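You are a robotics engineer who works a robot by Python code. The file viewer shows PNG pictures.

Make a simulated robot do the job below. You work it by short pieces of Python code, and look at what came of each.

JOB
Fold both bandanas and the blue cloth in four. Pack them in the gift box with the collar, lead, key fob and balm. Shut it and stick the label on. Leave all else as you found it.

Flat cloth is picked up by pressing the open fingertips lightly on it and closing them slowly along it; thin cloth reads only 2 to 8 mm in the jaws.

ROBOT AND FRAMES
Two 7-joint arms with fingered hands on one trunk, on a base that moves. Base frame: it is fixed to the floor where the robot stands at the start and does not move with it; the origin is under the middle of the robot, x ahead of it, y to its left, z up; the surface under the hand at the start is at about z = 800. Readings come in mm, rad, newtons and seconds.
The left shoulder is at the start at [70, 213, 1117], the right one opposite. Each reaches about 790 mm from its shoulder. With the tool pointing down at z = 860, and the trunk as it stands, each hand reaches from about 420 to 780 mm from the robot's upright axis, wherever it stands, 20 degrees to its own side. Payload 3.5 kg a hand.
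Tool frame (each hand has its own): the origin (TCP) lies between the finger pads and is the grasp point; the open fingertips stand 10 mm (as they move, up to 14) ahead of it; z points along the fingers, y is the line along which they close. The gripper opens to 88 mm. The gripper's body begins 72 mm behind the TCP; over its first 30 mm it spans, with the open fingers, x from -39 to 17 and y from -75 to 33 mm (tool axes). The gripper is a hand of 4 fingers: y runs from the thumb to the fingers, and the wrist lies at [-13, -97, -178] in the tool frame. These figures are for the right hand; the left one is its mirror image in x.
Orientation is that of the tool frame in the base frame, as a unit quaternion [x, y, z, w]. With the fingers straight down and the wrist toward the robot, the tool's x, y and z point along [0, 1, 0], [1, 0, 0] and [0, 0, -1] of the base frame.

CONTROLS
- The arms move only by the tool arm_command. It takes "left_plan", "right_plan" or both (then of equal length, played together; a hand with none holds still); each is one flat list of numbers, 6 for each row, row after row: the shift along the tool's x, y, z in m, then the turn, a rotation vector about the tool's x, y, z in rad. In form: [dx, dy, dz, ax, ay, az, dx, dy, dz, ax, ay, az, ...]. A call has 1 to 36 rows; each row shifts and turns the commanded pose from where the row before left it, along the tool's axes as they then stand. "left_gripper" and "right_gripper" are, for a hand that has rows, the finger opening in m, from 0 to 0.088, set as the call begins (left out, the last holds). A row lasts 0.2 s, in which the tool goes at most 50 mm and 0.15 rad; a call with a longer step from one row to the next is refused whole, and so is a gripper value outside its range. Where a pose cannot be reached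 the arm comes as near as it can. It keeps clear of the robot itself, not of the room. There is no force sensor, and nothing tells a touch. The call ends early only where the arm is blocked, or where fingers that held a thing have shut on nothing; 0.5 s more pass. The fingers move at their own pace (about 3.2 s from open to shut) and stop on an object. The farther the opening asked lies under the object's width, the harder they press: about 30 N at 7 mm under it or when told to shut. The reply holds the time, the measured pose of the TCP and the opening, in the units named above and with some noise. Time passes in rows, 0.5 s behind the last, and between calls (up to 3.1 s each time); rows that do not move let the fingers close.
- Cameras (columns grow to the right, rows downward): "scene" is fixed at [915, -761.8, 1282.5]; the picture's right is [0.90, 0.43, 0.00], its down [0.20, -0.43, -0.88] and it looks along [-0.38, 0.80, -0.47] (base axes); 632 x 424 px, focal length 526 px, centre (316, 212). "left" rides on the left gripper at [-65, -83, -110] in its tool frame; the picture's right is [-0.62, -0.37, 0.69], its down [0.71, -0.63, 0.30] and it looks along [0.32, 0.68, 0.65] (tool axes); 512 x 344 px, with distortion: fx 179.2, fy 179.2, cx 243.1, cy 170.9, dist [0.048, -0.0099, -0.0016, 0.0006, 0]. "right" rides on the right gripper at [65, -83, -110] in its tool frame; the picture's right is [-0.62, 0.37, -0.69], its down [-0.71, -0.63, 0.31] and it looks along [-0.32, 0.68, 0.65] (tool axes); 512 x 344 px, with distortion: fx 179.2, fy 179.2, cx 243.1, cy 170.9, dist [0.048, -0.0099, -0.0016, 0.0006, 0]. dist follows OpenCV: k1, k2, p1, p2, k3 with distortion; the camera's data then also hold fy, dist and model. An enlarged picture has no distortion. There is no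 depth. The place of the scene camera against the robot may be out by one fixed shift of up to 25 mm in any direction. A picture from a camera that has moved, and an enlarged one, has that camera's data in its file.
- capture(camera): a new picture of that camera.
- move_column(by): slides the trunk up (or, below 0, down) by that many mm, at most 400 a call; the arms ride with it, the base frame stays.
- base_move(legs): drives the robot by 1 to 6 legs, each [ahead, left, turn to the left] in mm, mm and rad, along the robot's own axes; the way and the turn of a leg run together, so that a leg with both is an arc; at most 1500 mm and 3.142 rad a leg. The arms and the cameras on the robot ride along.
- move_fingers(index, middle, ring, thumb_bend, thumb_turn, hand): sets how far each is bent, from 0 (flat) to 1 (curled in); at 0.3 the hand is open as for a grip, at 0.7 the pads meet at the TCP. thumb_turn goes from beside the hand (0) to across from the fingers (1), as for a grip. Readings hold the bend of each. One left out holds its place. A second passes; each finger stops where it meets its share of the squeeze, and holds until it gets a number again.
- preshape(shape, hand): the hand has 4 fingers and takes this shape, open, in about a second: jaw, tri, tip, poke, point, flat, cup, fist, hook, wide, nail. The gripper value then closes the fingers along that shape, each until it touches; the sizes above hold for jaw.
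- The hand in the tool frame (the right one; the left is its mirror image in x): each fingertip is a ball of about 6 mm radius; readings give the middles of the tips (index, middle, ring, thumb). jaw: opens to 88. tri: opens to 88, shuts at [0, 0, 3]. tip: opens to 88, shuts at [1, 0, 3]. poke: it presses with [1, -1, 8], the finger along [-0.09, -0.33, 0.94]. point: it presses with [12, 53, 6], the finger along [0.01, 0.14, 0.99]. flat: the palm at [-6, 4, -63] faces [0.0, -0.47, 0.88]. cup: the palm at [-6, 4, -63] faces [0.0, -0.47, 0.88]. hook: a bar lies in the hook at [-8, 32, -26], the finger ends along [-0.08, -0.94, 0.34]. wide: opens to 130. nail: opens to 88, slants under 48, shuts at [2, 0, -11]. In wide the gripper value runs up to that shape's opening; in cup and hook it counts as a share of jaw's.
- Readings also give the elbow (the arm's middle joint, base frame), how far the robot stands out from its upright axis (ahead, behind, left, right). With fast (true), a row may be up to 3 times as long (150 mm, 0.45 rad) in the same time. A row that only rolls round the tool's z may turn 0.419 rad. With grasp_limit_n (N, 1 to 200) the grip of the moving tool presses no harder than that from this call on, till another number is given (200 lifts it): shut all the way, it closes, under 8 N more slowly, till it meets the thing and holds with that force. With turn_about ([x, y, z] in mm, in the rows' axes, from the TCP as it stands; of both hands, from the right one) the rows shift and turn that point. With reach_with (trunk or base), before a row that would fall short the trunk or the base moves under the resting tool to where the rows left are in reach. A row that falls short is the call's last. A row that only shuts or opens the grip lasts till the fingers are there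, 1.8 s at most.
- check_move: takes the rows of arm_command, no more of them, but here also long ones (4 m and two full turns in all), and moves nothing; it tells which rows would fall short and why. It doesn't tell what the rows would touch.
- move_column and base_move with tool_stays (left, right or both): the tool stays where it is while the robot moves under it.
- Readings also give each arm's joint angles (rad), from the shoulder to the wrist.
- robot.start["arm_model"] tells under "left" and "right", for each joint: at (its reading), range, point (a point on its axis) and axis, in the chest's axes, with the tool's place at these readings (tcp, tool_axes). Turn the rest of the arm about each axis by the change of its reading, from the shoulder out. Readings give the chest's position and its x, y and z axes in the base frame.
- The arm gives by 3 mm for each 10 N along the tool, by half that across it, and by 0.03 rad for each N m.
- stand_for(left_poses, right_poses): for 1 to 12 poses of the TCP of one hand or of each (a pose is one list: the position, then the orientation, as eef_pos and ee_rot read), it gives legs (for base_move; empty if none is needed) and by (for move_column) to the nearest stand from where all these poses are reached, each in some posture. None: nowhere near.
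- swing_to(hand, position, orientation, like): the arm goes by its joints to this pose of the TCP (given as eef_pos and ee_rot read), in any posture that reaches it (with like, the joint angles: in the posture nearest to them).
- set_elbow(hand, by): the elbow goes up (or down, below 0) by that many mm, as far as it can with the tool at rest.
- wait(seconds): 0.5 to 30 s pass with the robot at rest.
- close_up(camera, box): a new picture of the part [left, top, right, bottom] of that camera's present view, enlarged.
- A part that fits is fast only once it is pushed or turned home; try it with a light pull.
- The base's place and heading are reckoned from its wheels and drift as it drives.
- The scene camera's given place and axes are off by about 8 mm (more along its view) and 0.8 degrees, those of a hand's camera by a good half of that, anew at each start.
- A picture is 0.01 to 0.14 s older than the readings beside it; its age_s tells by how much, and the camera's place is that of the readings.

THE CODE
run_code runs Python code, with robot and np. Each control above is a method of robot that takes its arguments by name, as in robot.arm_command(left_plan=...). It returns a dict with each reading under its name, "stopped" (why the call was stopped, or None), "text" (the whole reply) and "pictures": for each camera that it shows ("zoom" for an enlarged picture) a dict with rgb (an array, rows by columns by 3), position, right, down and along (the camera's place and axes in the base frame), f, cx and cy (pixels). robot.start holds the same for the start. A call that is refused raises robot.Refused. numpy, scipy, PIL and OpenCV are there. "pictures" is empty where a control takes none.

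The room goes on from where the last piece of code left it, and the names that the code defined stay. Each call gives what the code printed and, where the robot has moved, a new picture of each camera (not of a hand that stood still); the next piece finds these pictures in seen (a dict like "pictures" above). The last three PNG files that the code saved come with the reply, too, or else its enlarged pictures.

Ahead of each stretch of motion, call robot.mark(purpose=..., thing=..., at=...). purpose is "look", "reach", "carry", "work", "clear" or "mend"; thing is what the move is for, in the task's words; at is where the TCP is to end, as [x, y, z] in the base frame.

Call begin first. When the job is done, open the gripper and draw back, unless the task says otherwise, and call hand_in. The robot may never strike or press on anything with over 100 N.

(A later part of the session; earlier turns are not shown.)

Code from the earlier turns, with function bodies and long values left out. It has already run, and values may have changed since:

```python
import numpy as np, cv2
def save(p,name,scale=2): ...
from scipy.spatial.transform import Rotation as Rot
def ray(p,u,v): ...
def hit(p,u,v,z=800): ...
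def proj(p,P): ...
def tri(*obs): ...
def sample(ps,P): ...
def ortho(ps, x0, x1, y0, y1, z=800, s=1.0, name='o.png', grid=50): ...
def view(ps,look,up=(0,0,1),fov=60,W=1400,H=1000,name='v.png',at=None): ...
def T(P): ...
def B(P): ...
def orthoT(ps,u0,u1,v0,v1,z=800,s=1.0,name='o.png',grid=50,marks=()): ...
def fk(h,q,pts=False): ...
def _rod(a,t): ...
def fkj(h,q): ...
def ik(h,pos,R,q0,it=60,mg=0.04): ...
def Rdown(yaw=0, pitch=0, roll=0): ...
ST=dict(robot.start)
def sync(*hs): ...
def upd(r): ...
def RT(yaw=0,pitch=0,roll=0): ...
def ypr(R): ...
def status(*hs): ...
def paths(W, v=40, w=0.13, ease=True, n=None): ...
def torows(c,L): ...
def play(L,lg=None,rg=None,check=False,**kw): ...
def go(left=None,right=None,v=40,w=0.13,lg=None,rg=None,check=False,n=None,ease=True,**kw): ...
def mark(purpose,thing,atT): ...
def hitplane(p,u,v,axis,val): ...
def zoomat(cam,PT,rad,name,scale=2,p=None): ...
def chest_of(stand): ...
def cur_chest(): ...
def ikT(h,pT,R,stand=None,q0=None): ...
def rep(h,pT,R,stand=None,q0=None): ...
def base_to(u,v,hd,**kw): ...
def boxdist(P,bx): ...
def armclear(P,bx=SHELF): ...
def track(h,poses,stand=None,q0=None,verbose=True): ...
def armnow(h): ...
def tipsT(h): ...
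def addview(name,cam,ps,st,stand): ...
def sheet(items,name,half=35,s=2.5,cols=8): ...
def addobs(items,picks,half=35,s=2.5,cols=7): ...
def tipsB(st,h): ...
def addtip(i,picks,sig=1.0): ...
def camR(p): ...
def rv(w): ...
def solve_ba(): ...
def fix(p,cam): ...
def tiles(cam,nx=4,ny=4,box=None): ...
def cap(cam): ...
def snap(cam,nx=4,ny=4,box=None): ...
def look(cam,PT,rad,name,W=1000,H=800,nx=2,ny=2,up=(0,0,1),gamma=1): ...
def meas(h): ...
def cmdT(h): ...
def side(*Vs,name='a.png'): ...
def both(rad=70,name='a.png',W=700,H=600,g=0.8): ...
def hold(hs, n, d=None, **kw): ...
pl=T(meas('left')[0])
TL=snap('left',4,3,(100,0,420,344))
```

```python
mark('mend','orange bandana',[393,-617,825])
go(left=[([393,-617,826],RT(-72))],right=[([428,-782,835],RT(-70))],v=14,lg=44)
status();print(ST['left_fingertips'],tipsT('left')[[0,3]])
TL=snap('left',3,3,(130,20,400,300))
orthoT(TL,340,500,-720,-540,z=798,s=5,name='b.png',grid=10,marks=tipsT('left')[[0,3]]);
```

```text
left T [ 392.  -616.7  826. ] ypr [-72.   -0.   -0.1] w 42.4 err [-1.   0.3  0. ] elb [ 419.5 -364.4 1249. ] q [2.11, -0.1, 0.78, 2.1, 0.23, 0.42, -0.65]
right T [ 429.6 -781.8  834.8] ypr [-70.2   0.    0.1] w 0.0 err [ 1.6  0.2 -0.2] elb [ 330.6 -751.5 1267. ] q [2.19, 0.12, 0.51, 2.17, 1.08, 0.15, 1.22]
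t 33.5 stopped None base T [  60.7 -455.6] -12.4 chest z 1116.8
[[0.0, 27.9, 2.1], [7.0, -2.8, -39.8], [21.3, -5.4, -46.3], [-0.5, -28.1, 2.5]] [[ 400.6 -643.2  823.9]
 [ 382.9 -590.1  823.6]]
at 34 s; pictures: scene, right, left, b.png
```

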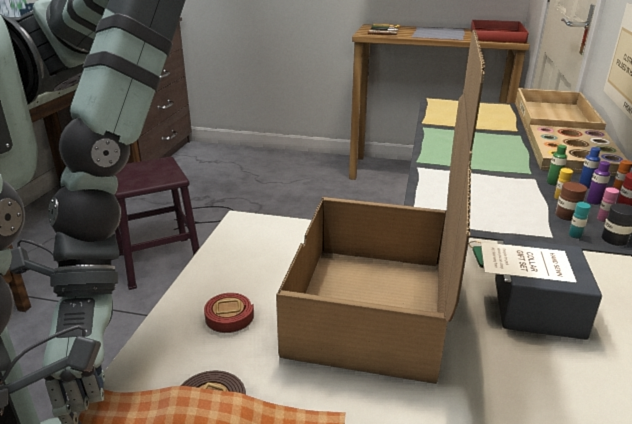

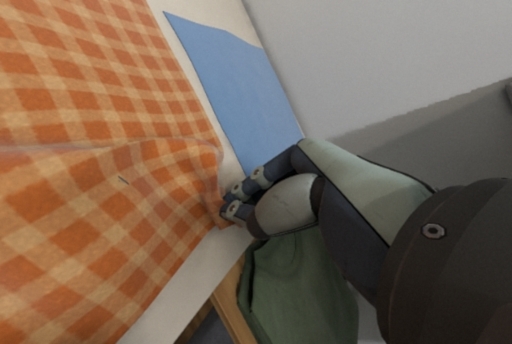

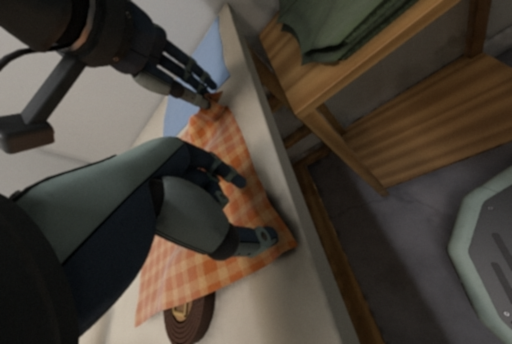

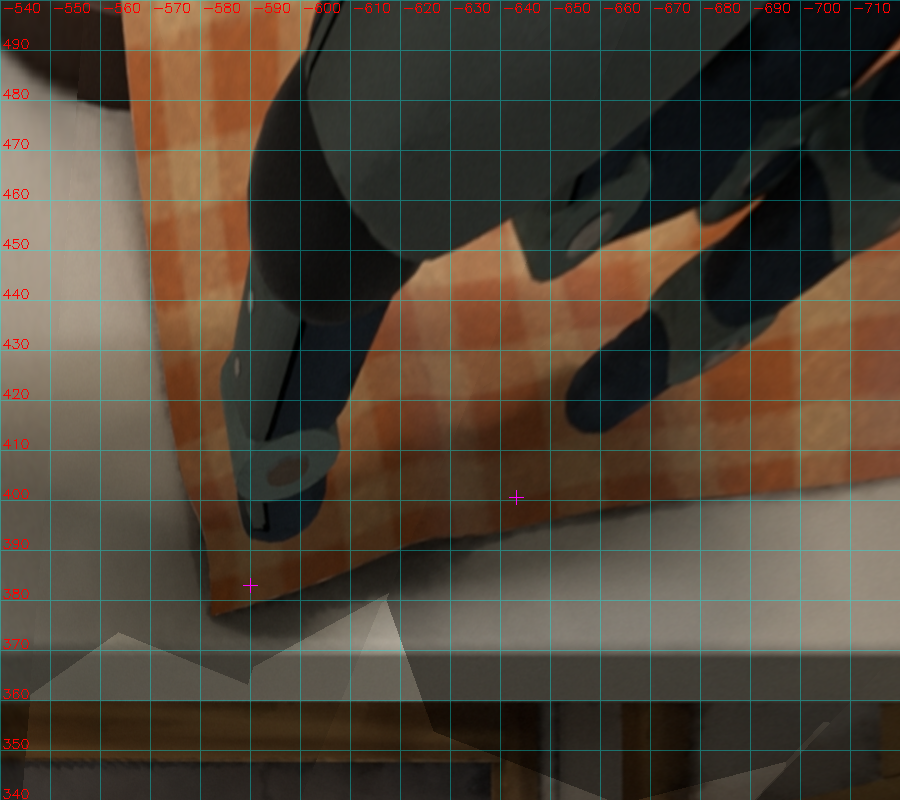

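```python
mark('mend','orange bandana',[399,-617,807])
go(left=[([399,-617,815],None),([399,-617,806.8],None)],v=[10,6])
status('left');print(ST['left_fingertips'])
hold(['left'],9,lg=0,grasp_limit_n=15)
status('left');print(ST['left_fingertips'])
pl=T(meas('left')[0])
look('left',pl+[0,5,-5],55,'a.png',W=800,H=600,gamma=0.6,nx=1,ny=1);
```

```text
left T [ 398.2 -616.5  809. ] ypr [-72.   -0.   -0.1] w 43.2 err [-0.8  0.5  2.2] elb [ 426.2 -367.3 1233.9] q [2.05, -0.1, 0.74, 2.06, 0.2, 0.43, -0.7]
t 34.8 stopped None base T [  60.7 -455.6] -12.4 chest z 1116.9
[[0.0, 27.9, 2.1], [7.0, -2.8, -39.8], [21.3, -5.4, -46.3], [-0.3, -28.7, 1.4]]
left T [ 399.3 -617.2  809.5] ypr [-72.    0.2  -0.2] w 0.0 err [ 0.3 -0.2  2.7] elb [ 426.2 -367.3 1233.9] q [2.05, -0.1, 0.74, 2.06, 0.19, 0.43, -0.7]
t 38.7 stopped None base T [  60.7 -455.6] -12.4 chest z 1116.8
[[-1.9, 2.4, 3.5], [6.3, -1.8, -48.4], [21.1, -3.4, -54.1], [0.8, -9.5, 1.8]]
at 39 s; pictures: scene, left, a.png
```

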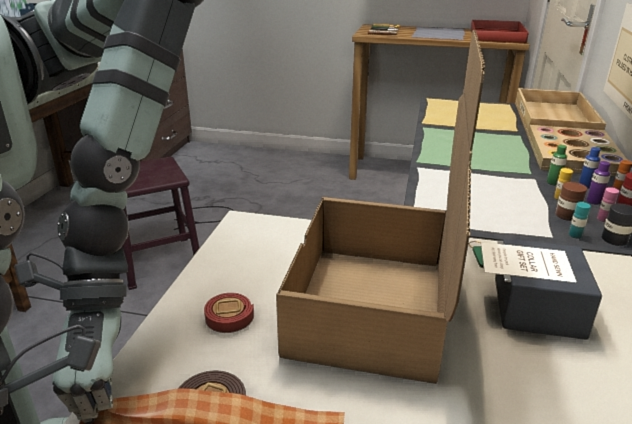

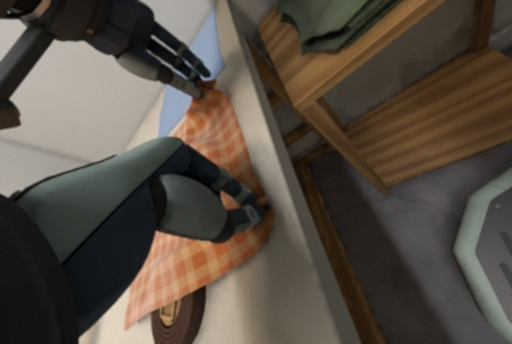

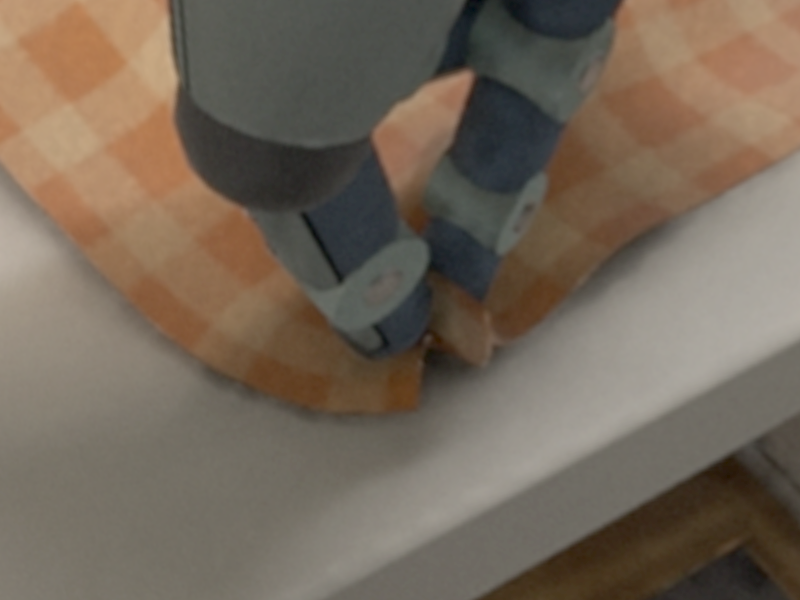

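```python
mark('work','orange bandana',[470,-784,880])
go(left=[([402,-617,820],None),([455,-616,880],None)],right=[([432,-782,842],None),([472,-784,880],RT(-68))],v=[8,20])
status();print(ST['left_fingertips'],ST['right_fingertips'])
both(110);
```

```text
left T [ 454.2 -614.9  879.4] ypr [-72.1   0.   -0.3] w 0.0 err [-0.8  1.1 -0.6] elb [ 414.3 -326.6 1280.9] q [2.23, 0.03, 0.76, 2.0, 0.19, 0.15, -0.73]
right T [ 473.4 -783.3  879.9] ypr [-68.3  -0.   -0.1] w 0.0 err [ 1.4  0.7 -0.1] elb [ 311.8 -752.4 1294. ] q [2.3, 0.13, 0.53, 2.04, 1.06, 0.01, 1.01]
t 41.2 stopped None base T [  60.7 -455.6] -12.4 chest z 1116.8
[[-1.8, 0.5, 3.4], [6.3, -1.8, -48.4], [21.1, -3.4, -54.1], [1.8, -8.7, 2.7]] [[4.6, -2.2, 1.5], [-9.0, -5.0, 2.3], [-23.1, -1.7, 1.5], [0.6, -10.4, 3.0]]
at 42 s; pictures: scene, right, left, a.png
```

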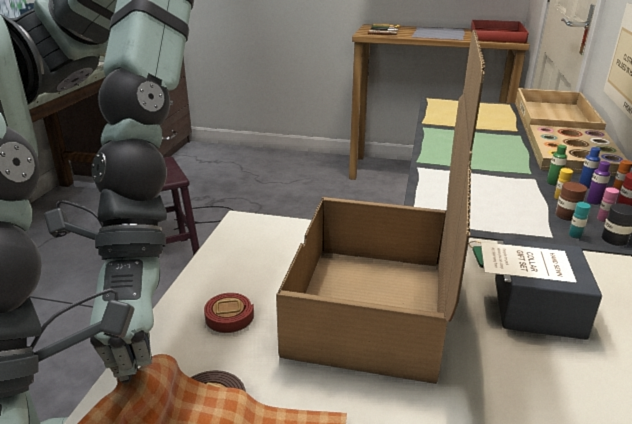

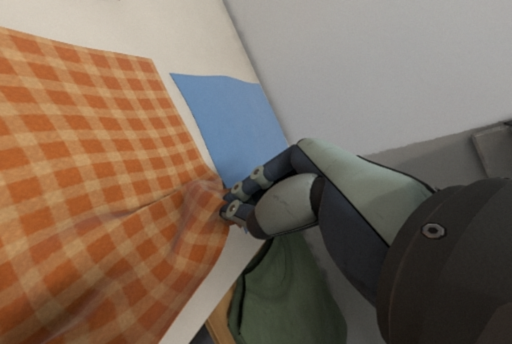

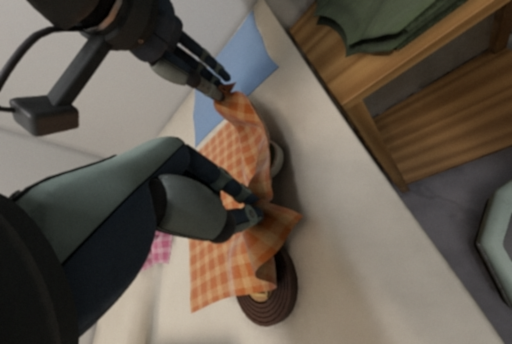

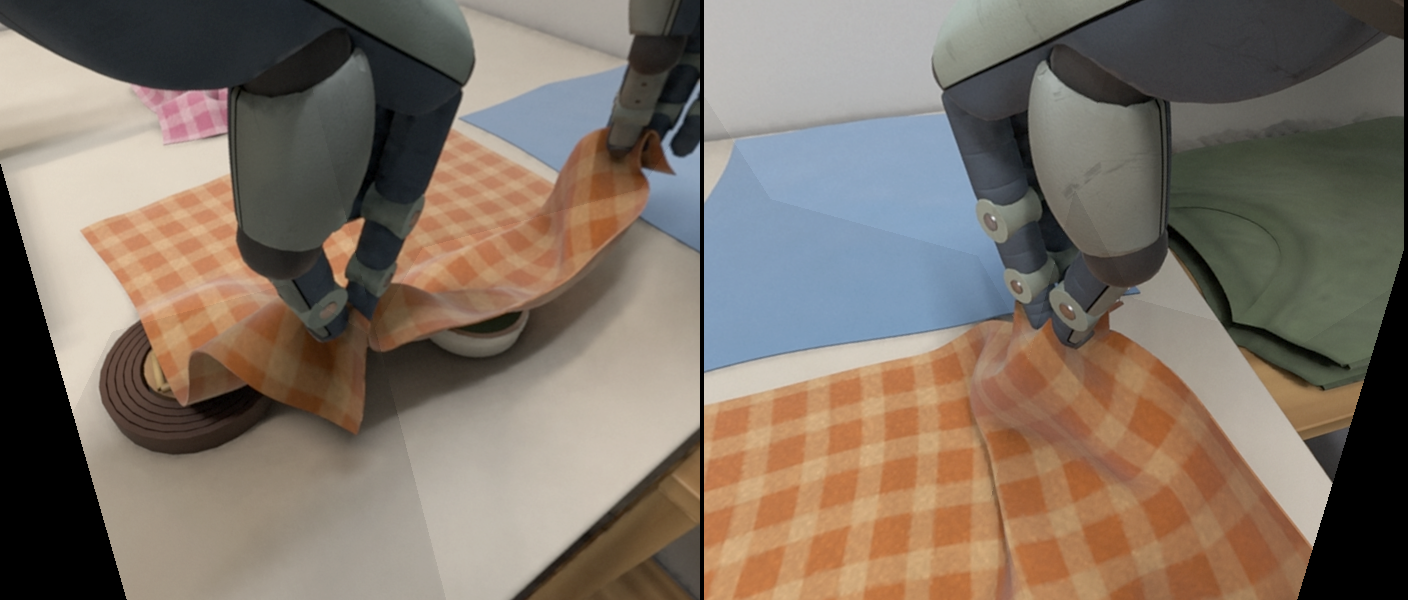

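```python
def RW(yaw,tu=0,tv=0):
    eu=B([1,0,0]);ev=B([0,1,0])
    return Rot.from_rotvec(-ev*np.radians(tu)+eu*np.radians(tv)).as_matrix()@RT(yaw)
for tl in (-15,-30):
    track('left',[([530,-608,925],RW(-72,tl)),([610,-603,895],RW(-72,tl)),([665,-600,822],RW(-72,tl))])
    track('right',[([540,-792,925],RW(-62,tl)),([620,-792,895],RW(-50,tl)),([675,-790,822],RW(-45,tl))])
```

```text
left [ 530 -608  925] ypr [-73.  -5. -14.] OK  q 2.15 0.13 0.73 1.57 0.12 -0.46 -0.77 elb [ 433. -297. 1260.] j5 [ 531. -464. 1148.] shelf 336/297
   left [ 610 -603  895] ypr [-73.  -5. -14.] OK  q 1.95 0.07 0.66 1.15 0.07 -0.67 -0.86 elb [ 453. -320. 1205.] j5 [ 597. -463. 1111.] shelf 388/342
   left [ 665 -600  822] ypr [-73.  -5. -14.] OK  q 1.58 -0.08 0.61 0.53 0.02 -0.92 -0.94 elb [ 454. -361. 1096.] j5 [ 639. -467. 1028.] shelf 441/394
   right [ 540 -792  925] ypr [-63.  -7. -13.] OK  q 2.25 0.02 0.45 1.51 1.06 -0.43 0.41 elb [ 328. -722. 1283.] j5 [ 502. -664. 1156.] shelf 149/130
   right [ 620 -792  895] ypr [-51. -10. -12.] OK  q 2.04 -0.07 0.34 1.09 0.89 -0.52 0.15 elb [ 361. -706. 1224.] j5 [ 559. -679. 1125.] shelf 149/149
   right [ 675 -790  822] ypr [-46. -11. -11.] OK  q 1.62 -0.19 0.05 0.46 0.71 -0.78 0.10 elb [ 382. -683. 1101.] j5 [ 596. -684. 1038.] shelf 150/145
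   left [ 530 -608  925] ypr [-74.  -9. -29.] OK  q 2.01 0.14 0.76 1.35 0.09 -0.77 -0.68 elb [ 449. -300. 1224.] j5 [ 570. -462. 1129.] shelf 354/298
   left [ 610 -603  895] ypr [-74.  -9. -29.] OK  q 1.77 0.01 0.70 0.78 0.05 -1.07 -0.75 elb [ 459. -340. 1153.] j5 [ 632. -465. 1088.] shelf 412/361
   left [ 665 -600  822] ypr [-74.  -9. -29.] NO 122/52 q 1.69 0.04 0.69 0.81 0.23 -0.96 -1.03 elb [ 437. -385. 1050.] j5 [ 645. -462. 1021.] shelf 439/408
   right [ 540 -792  925] ypr [-65. -14. -27.] OK  q 2.10 -0.17 0.25 1.15 1.14 -0.81 0.09 elb [ 356. -678. 1239.] j5 [ 551. -651. 1134.] shelf 155/132
   right [ 620 -792  895] ypr [-54. -19. -24.] OK  q 1.76 -0.26 -0.14 0.54 0.82 -1.17 -0.01 elb [ 381. -667. 1141.] j5 [ 599. -672. 1092.] shelf 155/155
   right [ 675 -790  822] ypr [-49. -21. -22.] NO 44/44 q 1.42 -0.14 -0.48 0.07 0.01 -1.38 0.65 elb [ 382. -669. 1131.] j5 [ 589. -707. 1057.] shelf 155/121
at 42 s; pictures: none, as the robot has not moved
```

```python
mark('work','orange bandana',[618,-792,888])
go(left=[([525,-609,918],RW(-72,-15)),([605,-605,888],RW(-72,-20))],right=[([538,-790,918],RW(-62,-15)),([618,-791,888],RW(-52,-18))],v=22,w=0.08)
status();print(ST['left_fingertips'],ST['right_fingertips'])
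both(140);look('scene',[570,-590,850],130,'b.png');
```

```text
left T [ 604.3 -603.4  887.6] ypr [-72.9  -5.9 -19.2] w 0.0 err [-0.7  1.6 -0.4] elb [ 454.6 -320.5 1195.2] q [1.92, 0.07, 0.67, 1.12, 0.05, -0.74, -0.82]
right T [ 619.5 -791.1  887.7] ypr [-53.6 -10.7 -14.3] w 0.0 err [ 1.5 -0.1 -0.3] elb [ 366.4 -693.2 1209.9] q [1.99, -0.13, 0.28, 1.0, 0.92, -0.62, 0.14]
t 45.0 stopped None base T [  60.7 -455.6] -12.4 chest z 1116.6
[[-1.8, 0.5, 3.4], [6.3, -1.8, -48.4], [21.1, -3.4, -54.1], [1.8, -8.7, 2.7]] [[4.6, -0.6, 1.8], [-8.8, -5.0, 1.2], [-23.1, -1.7, 1.5], [0.7, -8.1, 0.8]]
at 45 s; pictures: scene, right, left, a.png, b.png
```

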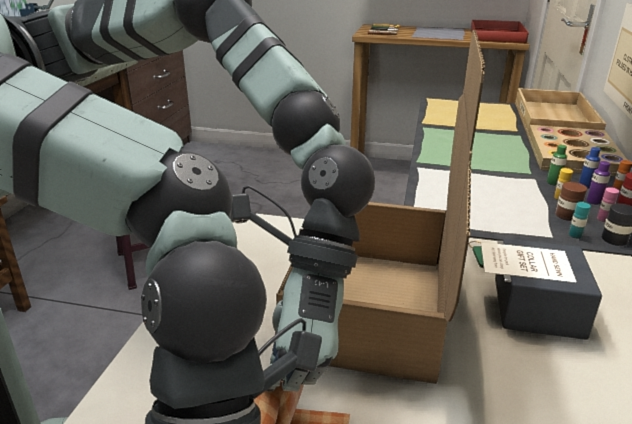

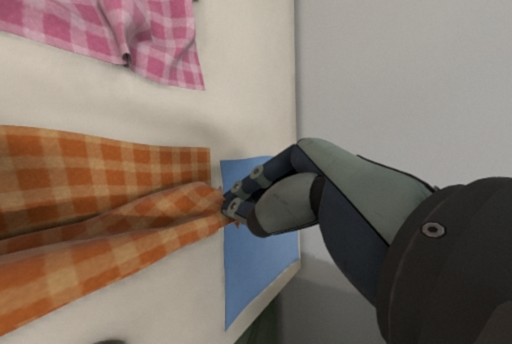

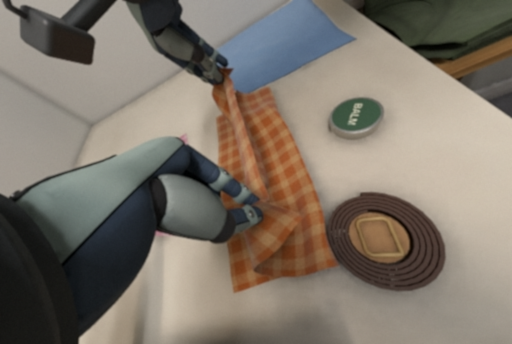

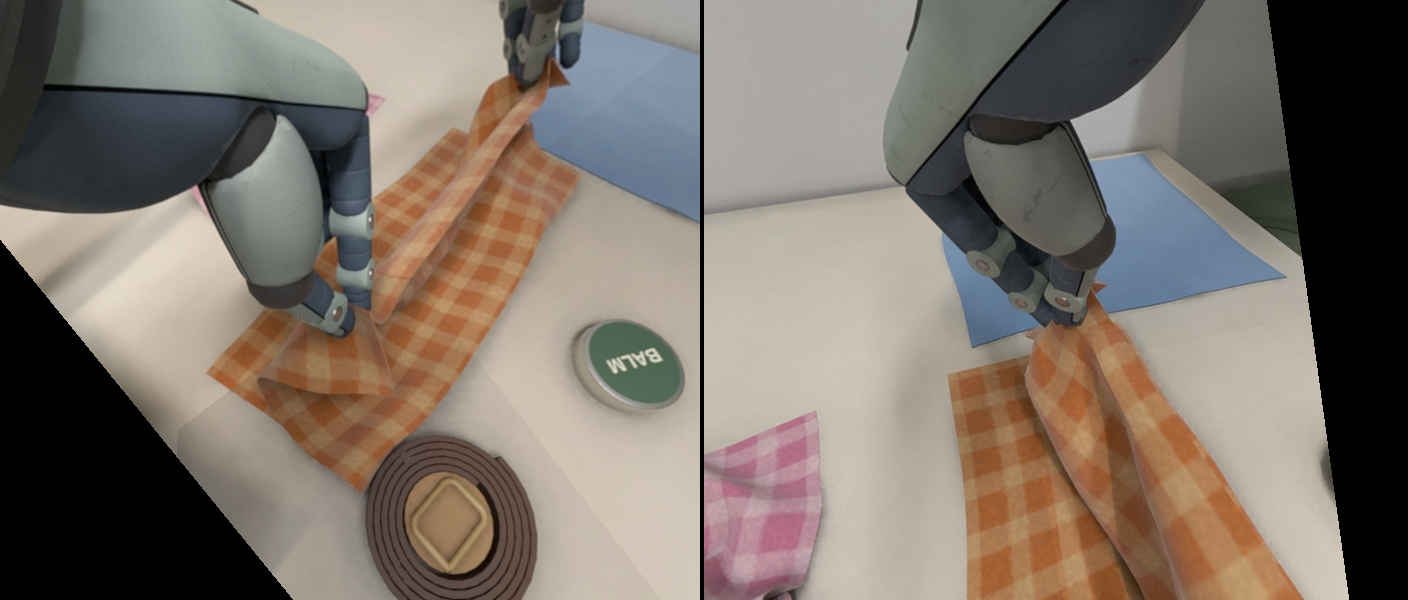

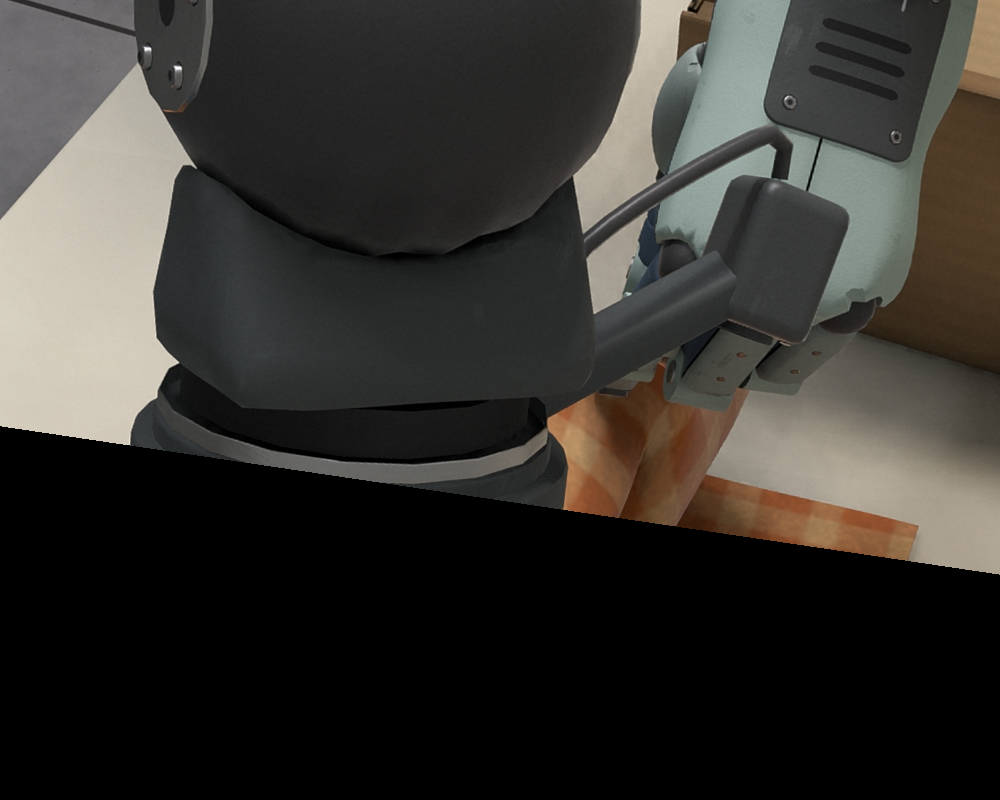

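```python
TL=snap('left',4,3,(130,0,480,344));TR=snap('right',3,3,(0,0,300,344))
a=orthoT(TL,420,760,-880,-500,z=799,s=2.0,name='a.png',grid=20,marks=tipsT('left')[[0,3]])
b=orthoT(TR,420,800,-950,-570,z=799,s=2.0,name='b.png',grid=20,marks=tipsT('right')[[0,3]])
```

```text
at 45 s; pictures: a.png, b.png
```

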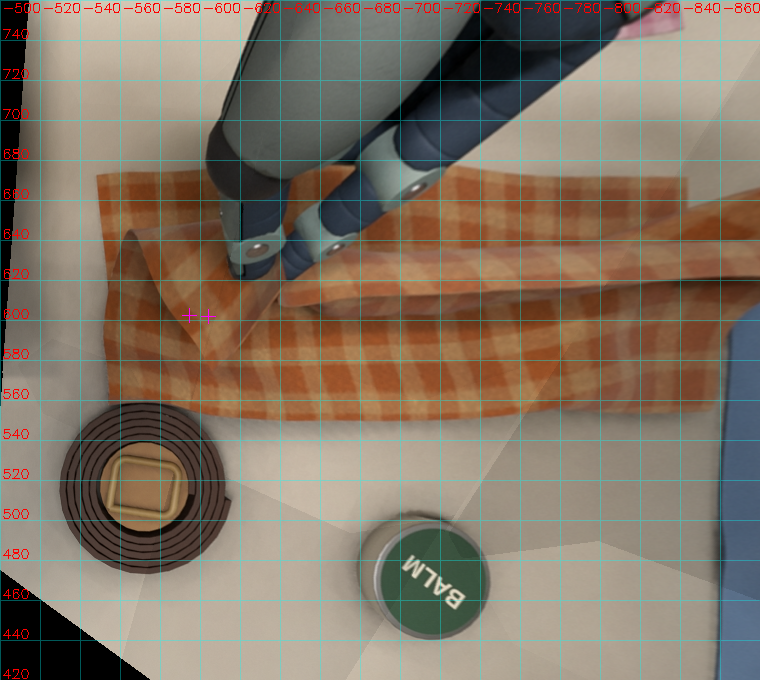

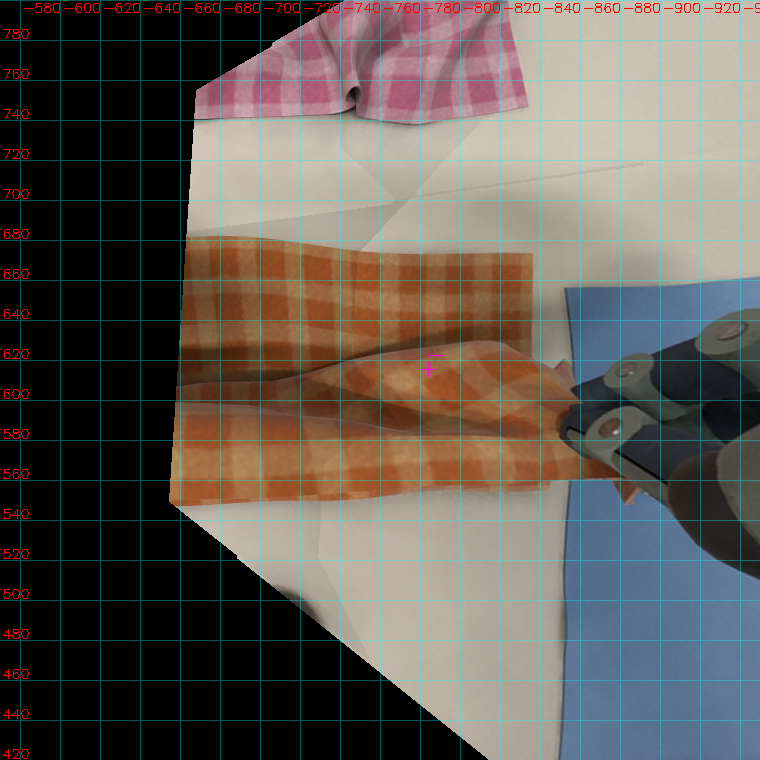

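```python
mark('mend','orange bandana',[520,-790,922])
go(left=[([560,-604,915],RW(-72,-20)),([515,-604,922],RW(-72,-20))],right=[([570,-789,915],RW(-56,-19)),([520,-788,922],RW(-60,-20))],v=22,w=0.08)
status()
both(150)
TL=snap('left',4,3,(130,0,480,344));TR=snap('right',3,3,(0,0,300,344))
a=orthoT(TL,420,760,-880,-500,z=799,s=2.0,name='b.png',grid=20,marks=tipsT('left')[[0,3]])
b=orthoT(TR,420,800,-950,-570,z=799,s=2.0,name='c.png',grid=20,marks=tipsT('right')[[0,3]])
```

```text
left T [ 514.3 -602.2  921.9] ypr [-72.9  -5.9 -19.1] w 0.0 err [-0.7  1.8 -0.1] elb [ 435.5 -287.4 1257.1] q [2.14, 0.17, 0.75, 1.62, 0.12, -0.48, -0.74]
right T [ 520.7 -788.   922. ] ypr [-61.6 -10.  -17.6] w 0.0 err [ 0.7  0.  -0. ] elb [ 324.7 -722.7 1285.9] q [2.26, 0.02, 0.46, 1.54, 1.09, -0.47, 0.35]
t 46.8 stopped None base T [  60.6 -455.7] -12.4 chest z 1116.8
at 47 s; pictures: scene, right, left, a.png, b.png, c.png
```

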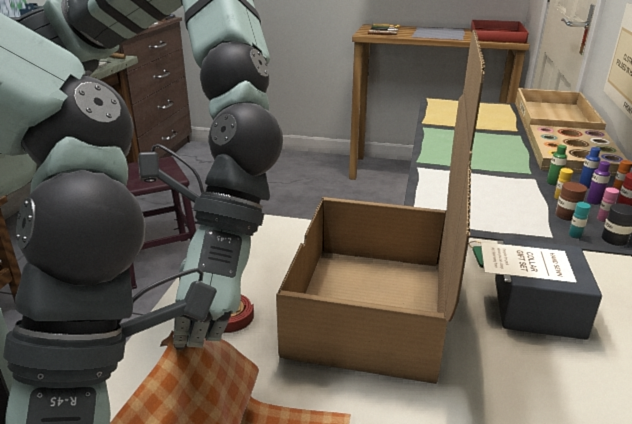

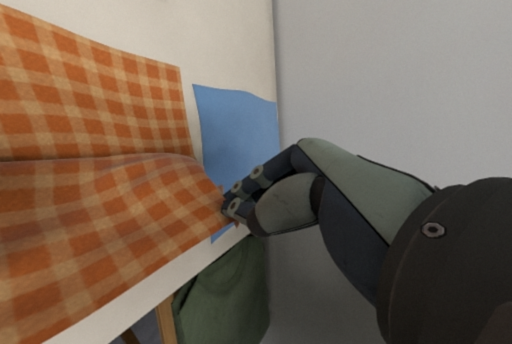

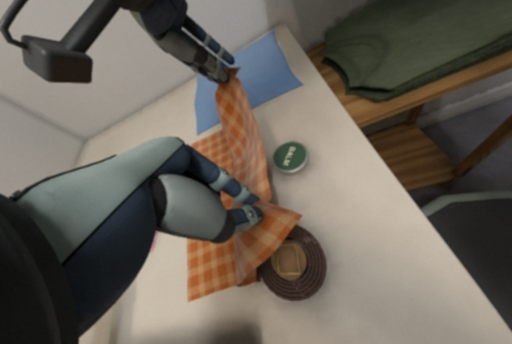

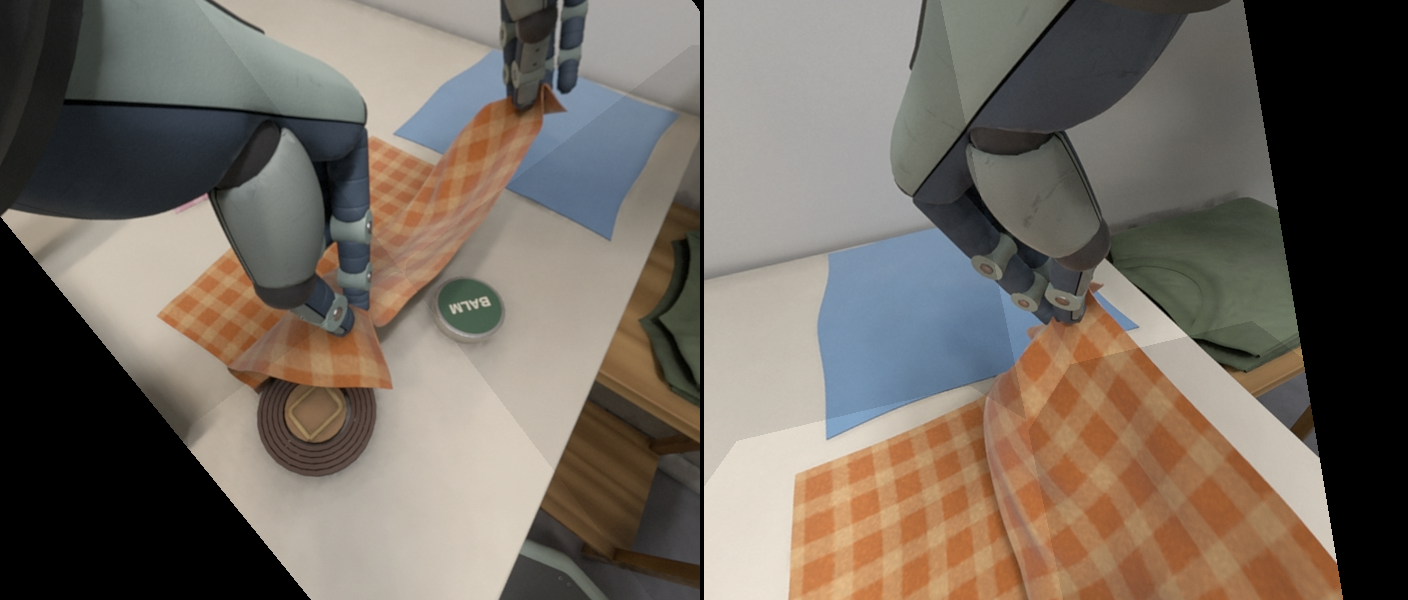

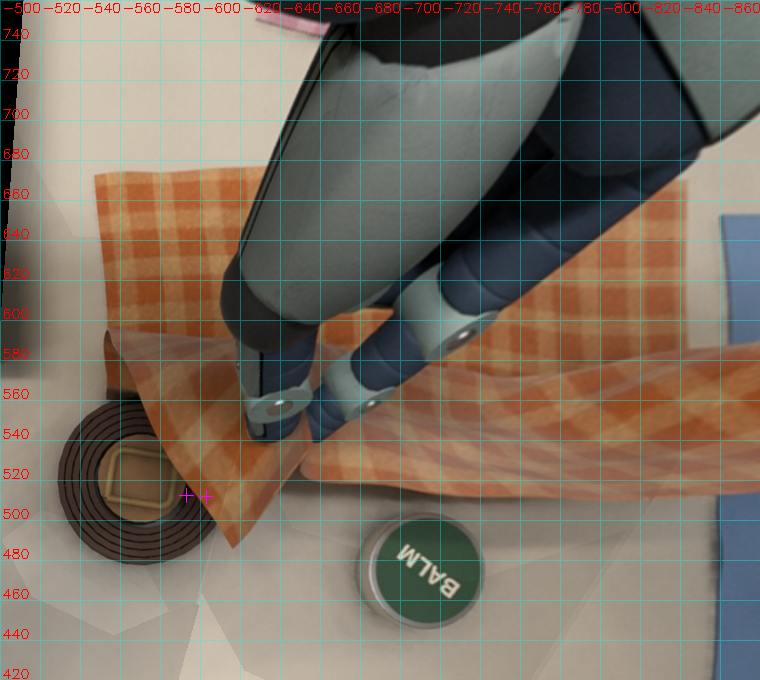

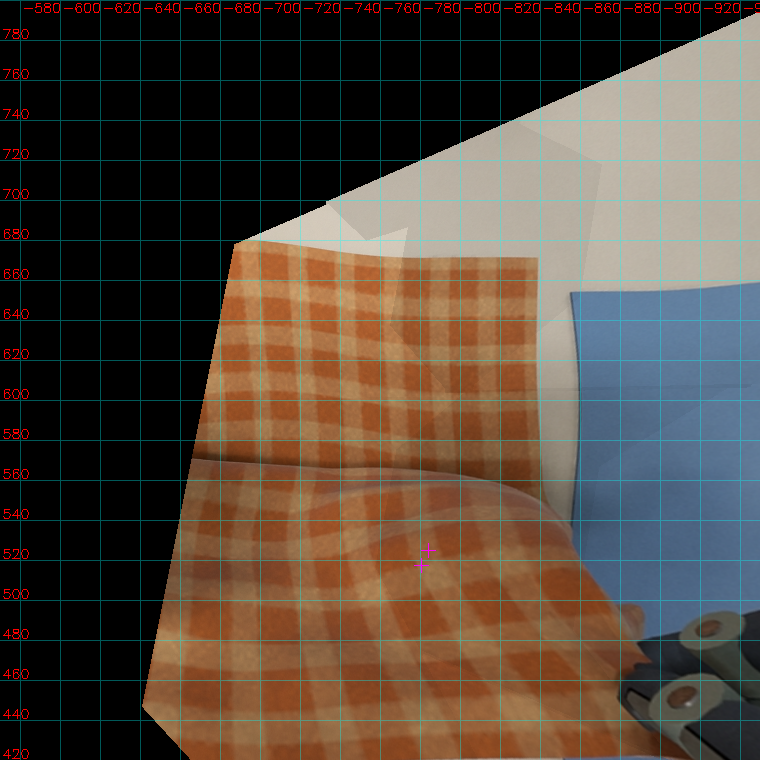

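```python
mark('mend','orange bandana',[560,-788,878])
go(left=[([492,-604,958],RW(-72,-20)),([478,-604,925],RW(-72,-20)),([520,-604,912],RW(-72,-22)),([560,-604,878],RW(-72,-22))],
   right=[([497,-788,945],RW(-60,-20)),([490,-788,925],RW(-60,-20)),([525,-788,912],RW(-58,-22)),([562,-788,878],RW(-54,-22))],v=18,w=0.08)
status()
both(130)
TL=snap('left',4,3,(130,0,480,344));TR=snap('right',3,3,(0,0,300,344))
a=orthoT(TL,420,760,-880,-500,z=799,s=2.0,name='b.png',grid=20,marks=tipsT('left')[[0,3]])
b=orthoT(TR,420,800,-950,-570,z=799,s=2.0,name='c.png',grid=20,marks=tipsT('right')[[0,3]])
```

```text
left T [ 559.7 -602.6  878.5] ypr [-73.3  -6.6 -21.1] w 0.0 err [-0.3  1.4  0.5] elb [ 452.4 -307.7 1209.8] q [1.97, 0.11, 0.69, 1.34, 0.06, -0.61, -0.79]
right T [ 562.5 -788.1  877.6] ypr [-56.1 -12.4 -17.9] w 0.0 err [ 0.5 -0.1 -0.4] elb [ 354.4 -710.9 1238.9] q [2.09, -0.05, 0.39, 1.3, 0.99, -0.5, 0.22]
t 50.6 stopped None base T [  60.7 -455.6] -12.4 chest z 1116.9
at 51 s; pictures: scene, right, left, a.png, b.png, c.png
```

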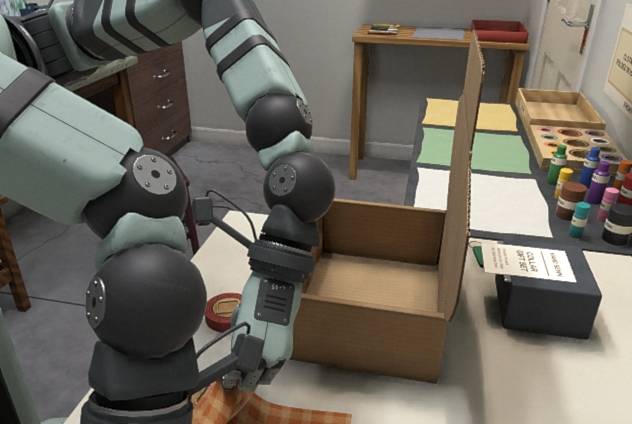

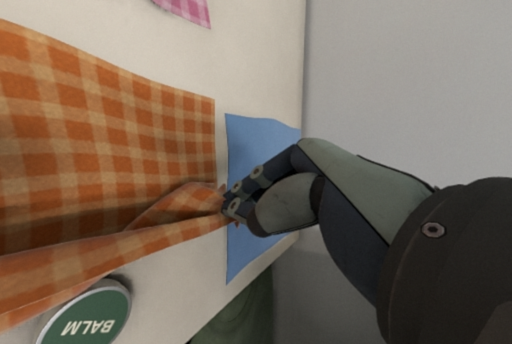

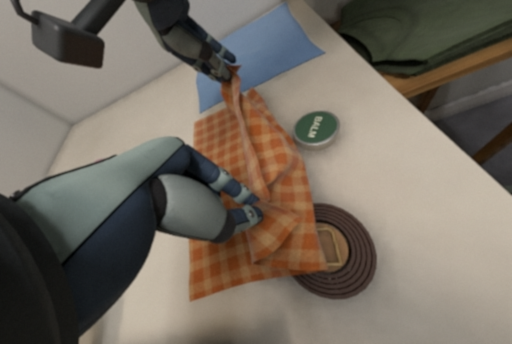

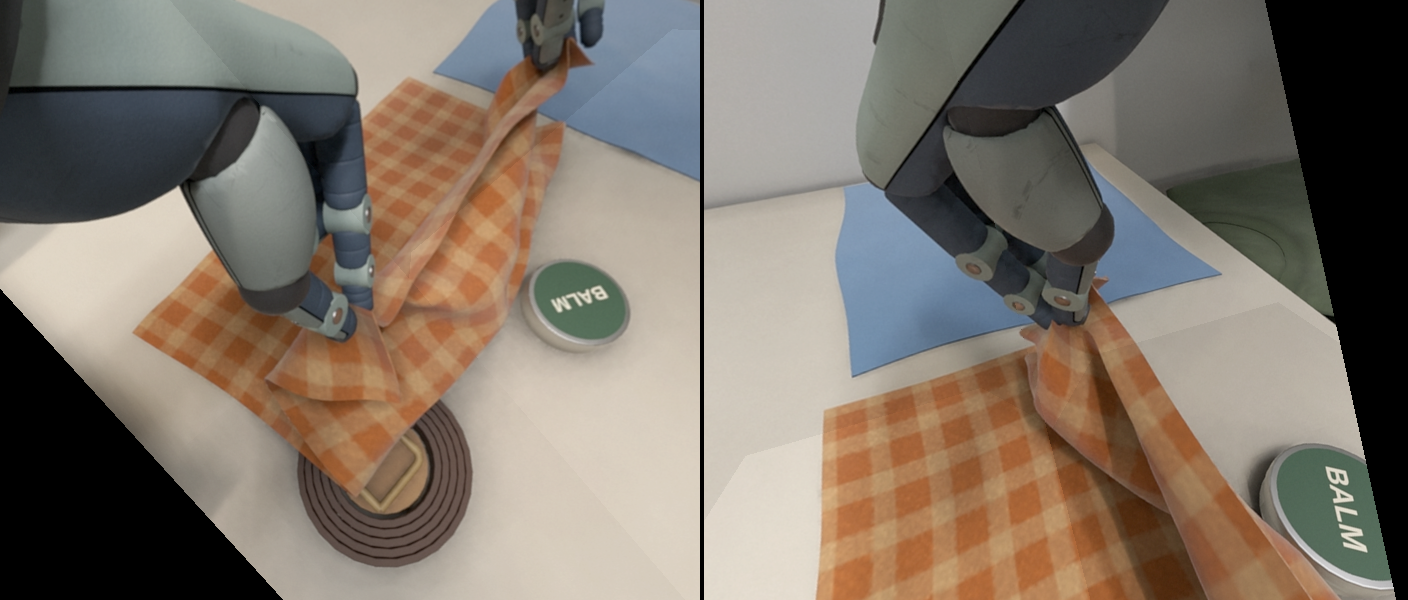

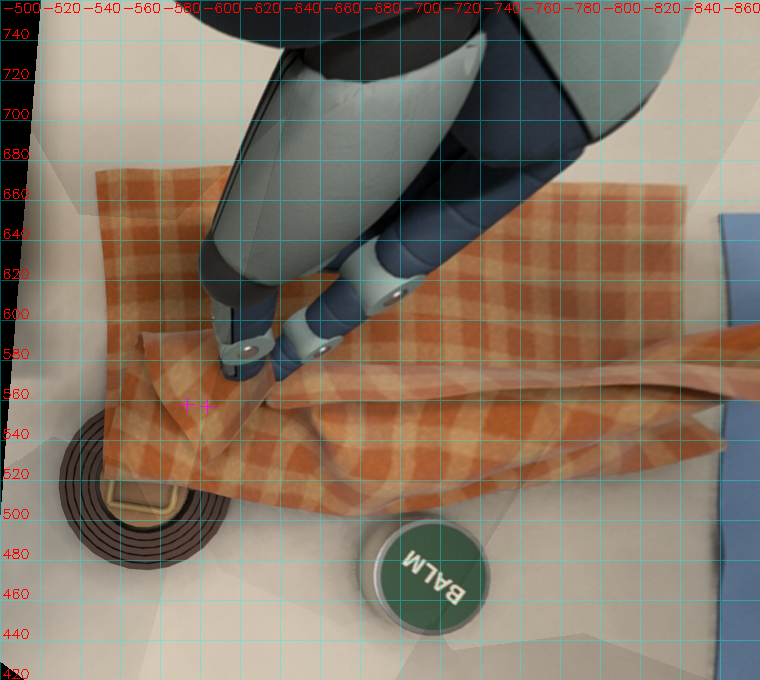

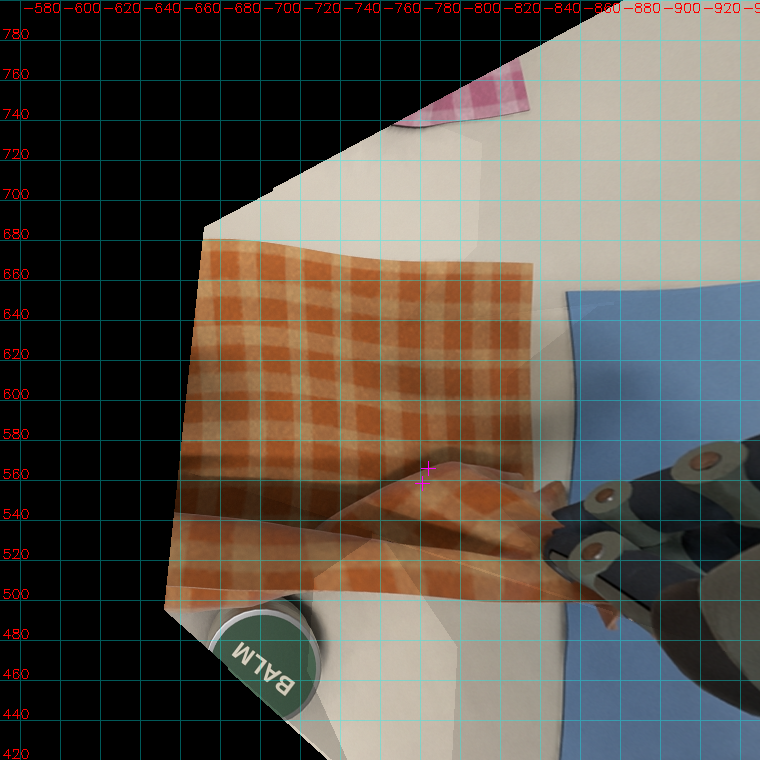

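```python
mark('work','orange bandana',[630,-787,822])
go(left=[([636,-603,822],RW(-72,-22))],right=[([630,-787,822],RW(-48,-22))],v=16,w=0.08)
status()
both(130)
TL=snap('left',4,3,(130,0,480,344));TR=snap('right',3,3,(0,0,300,344))
a=orthoT(TL,420,760,-880,-500,z=801,s=2.0,name='b.png',grid=20,marks=tipsT('left')[[0,3]])
b=orthoT(TR,420,800,-950,-570,z=801,s=2.0,name='c.png',grid=20,marks=tipsT('right')[[0,3]])
```

```text
left T [ 635.1 -601.9  821.8] ypr [-73.1  -6.5 -21.1] w 0.0 err [-0.9  1.1 -0.2] elb [ 458.4 -349.  1115. ] q [1.64, -0.02, 0.63, 0.71, -0.0, -0.9, -0.86]
right T [ 632.1 -786.9  821.7] ypr [-50.2 -14.4 -16.4] w 0.0 err [ 2.1  0.1 -0.3] elb [ 381.2 -682.3 1138. ] q [1.74, -0.18, 0.16, 0.71, 0.85, -0.73, 0.07]
t 53.1 stopped None base T [  60.7 -455.6] -12.4 chest z 1116.9
at 53 s; pictures: scene, right, left, a.png, b.png, c.png
```

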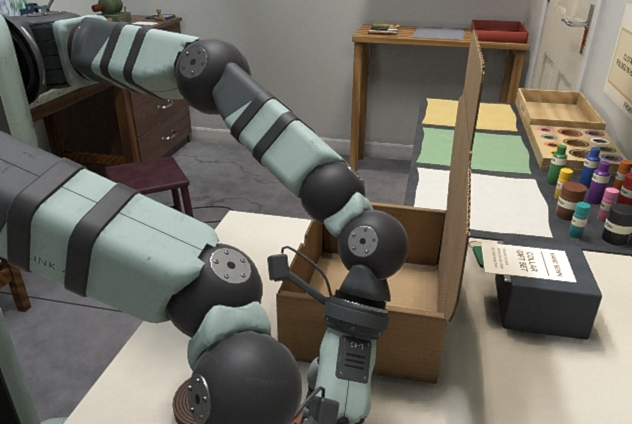

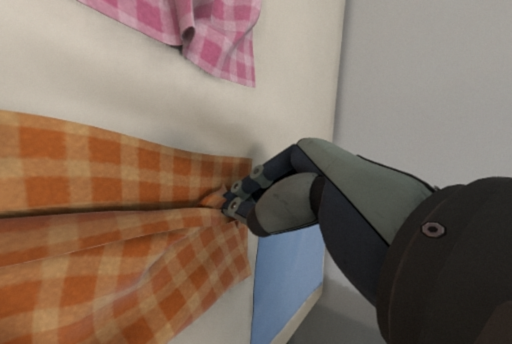

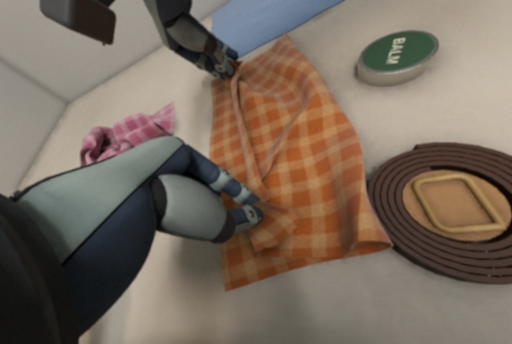

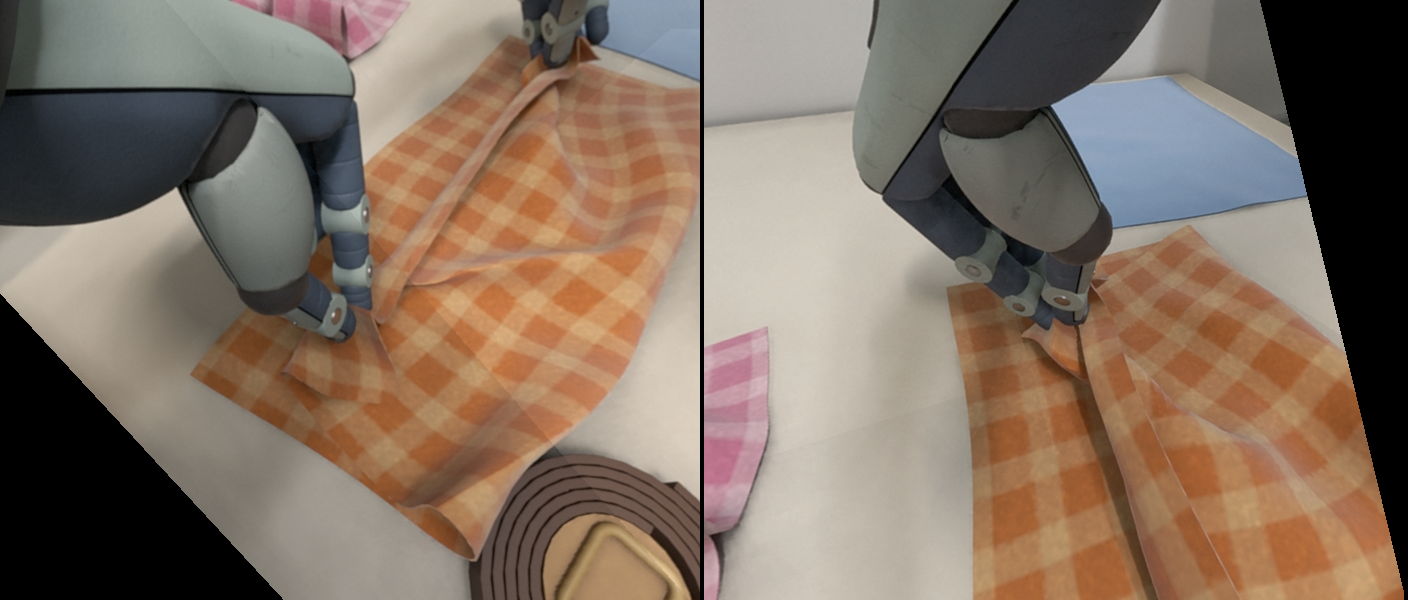

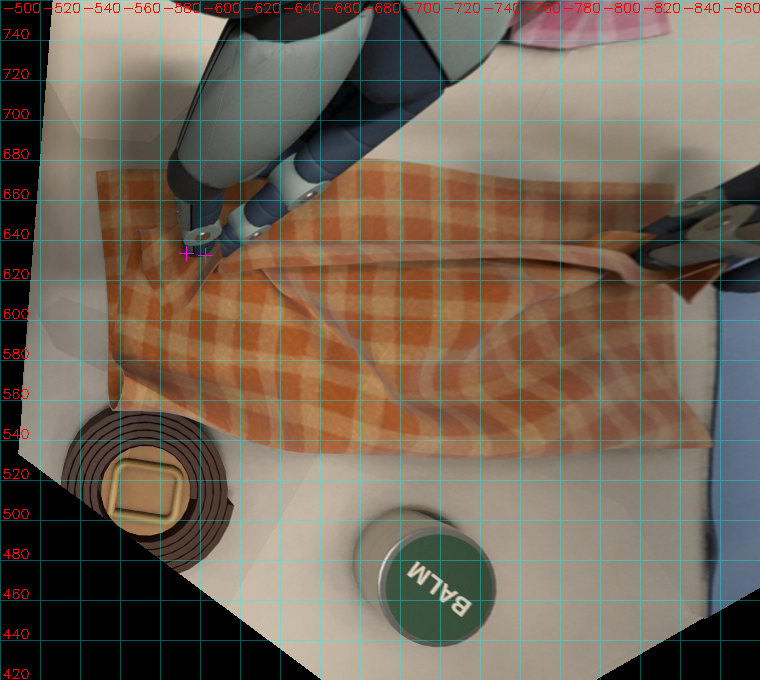

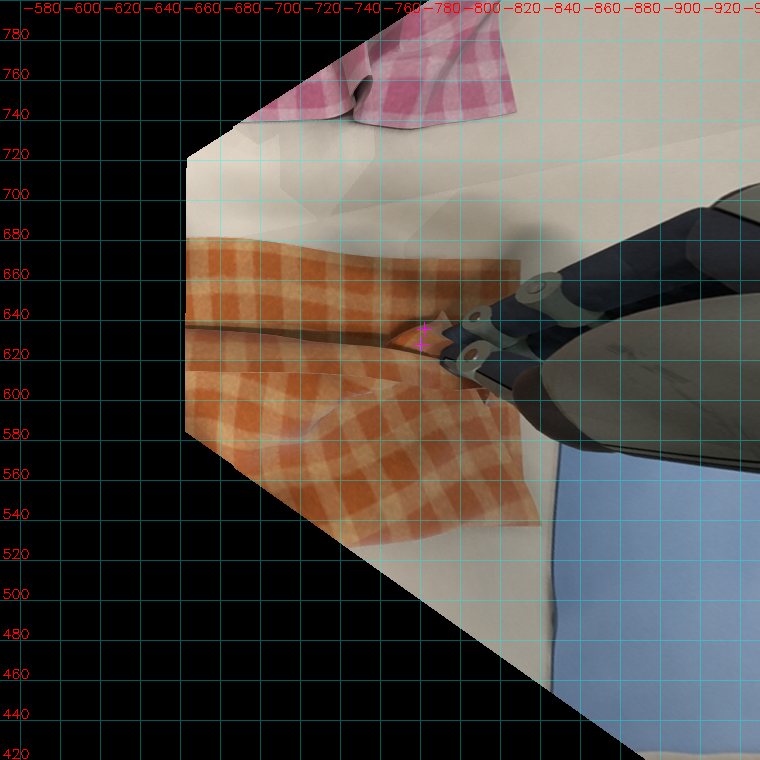

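```python
mark('clear','orange bandana',[650,-790,880])
hold(['left','right'],4,lg=26,rg=26)
go(left=[([655,-600,830],RW(-72,-12)),([655,-600,885],RW(-72,0))],right=[([655,-790,830],RW(-48,-12)),([650,-790,885],RW(-46,0))],v=[8,20],w=0.08)
status()
both(130)
TL=snap('left',4,3,(130,0,480,344));TR=snap('right',3,3,(0,0,300,344))
a=orthoT(TL,420,760,-880,-500,z=801,s=2.0,name='b.png',grid=20)
b=orthoT(TR,420,800,-950,-570,z=801,s=2.0,name='c.png',grid=20)
```

```text
left T [ 653.6 -597.9  885.3] ypr [-71.9  -0.    0. ] w 28.8 err [-1.4  2.1  0.3] elb [ 448.1 -321.9 1214. ] q [1.99, 0.05, 0.58, 1.22, 0.04, -0.42, -0.97]
right T [ 650.1 -790.   886.1] ypr [-45.9  -0.1  -0.1] w 28.0 err [ 0.1 -0.   1.1] elb [ 349.9 -738.4 1235.1] q [2.07, 0.05, 0.45, 1.29, 0.8, -0.12, 0.26]
t 58.1 stopped None base T [  60.7 -455.6] -12.4 chest z 1115.6
at 58 s; pictures: scene, right, left, a.png, b.png, c.png
```

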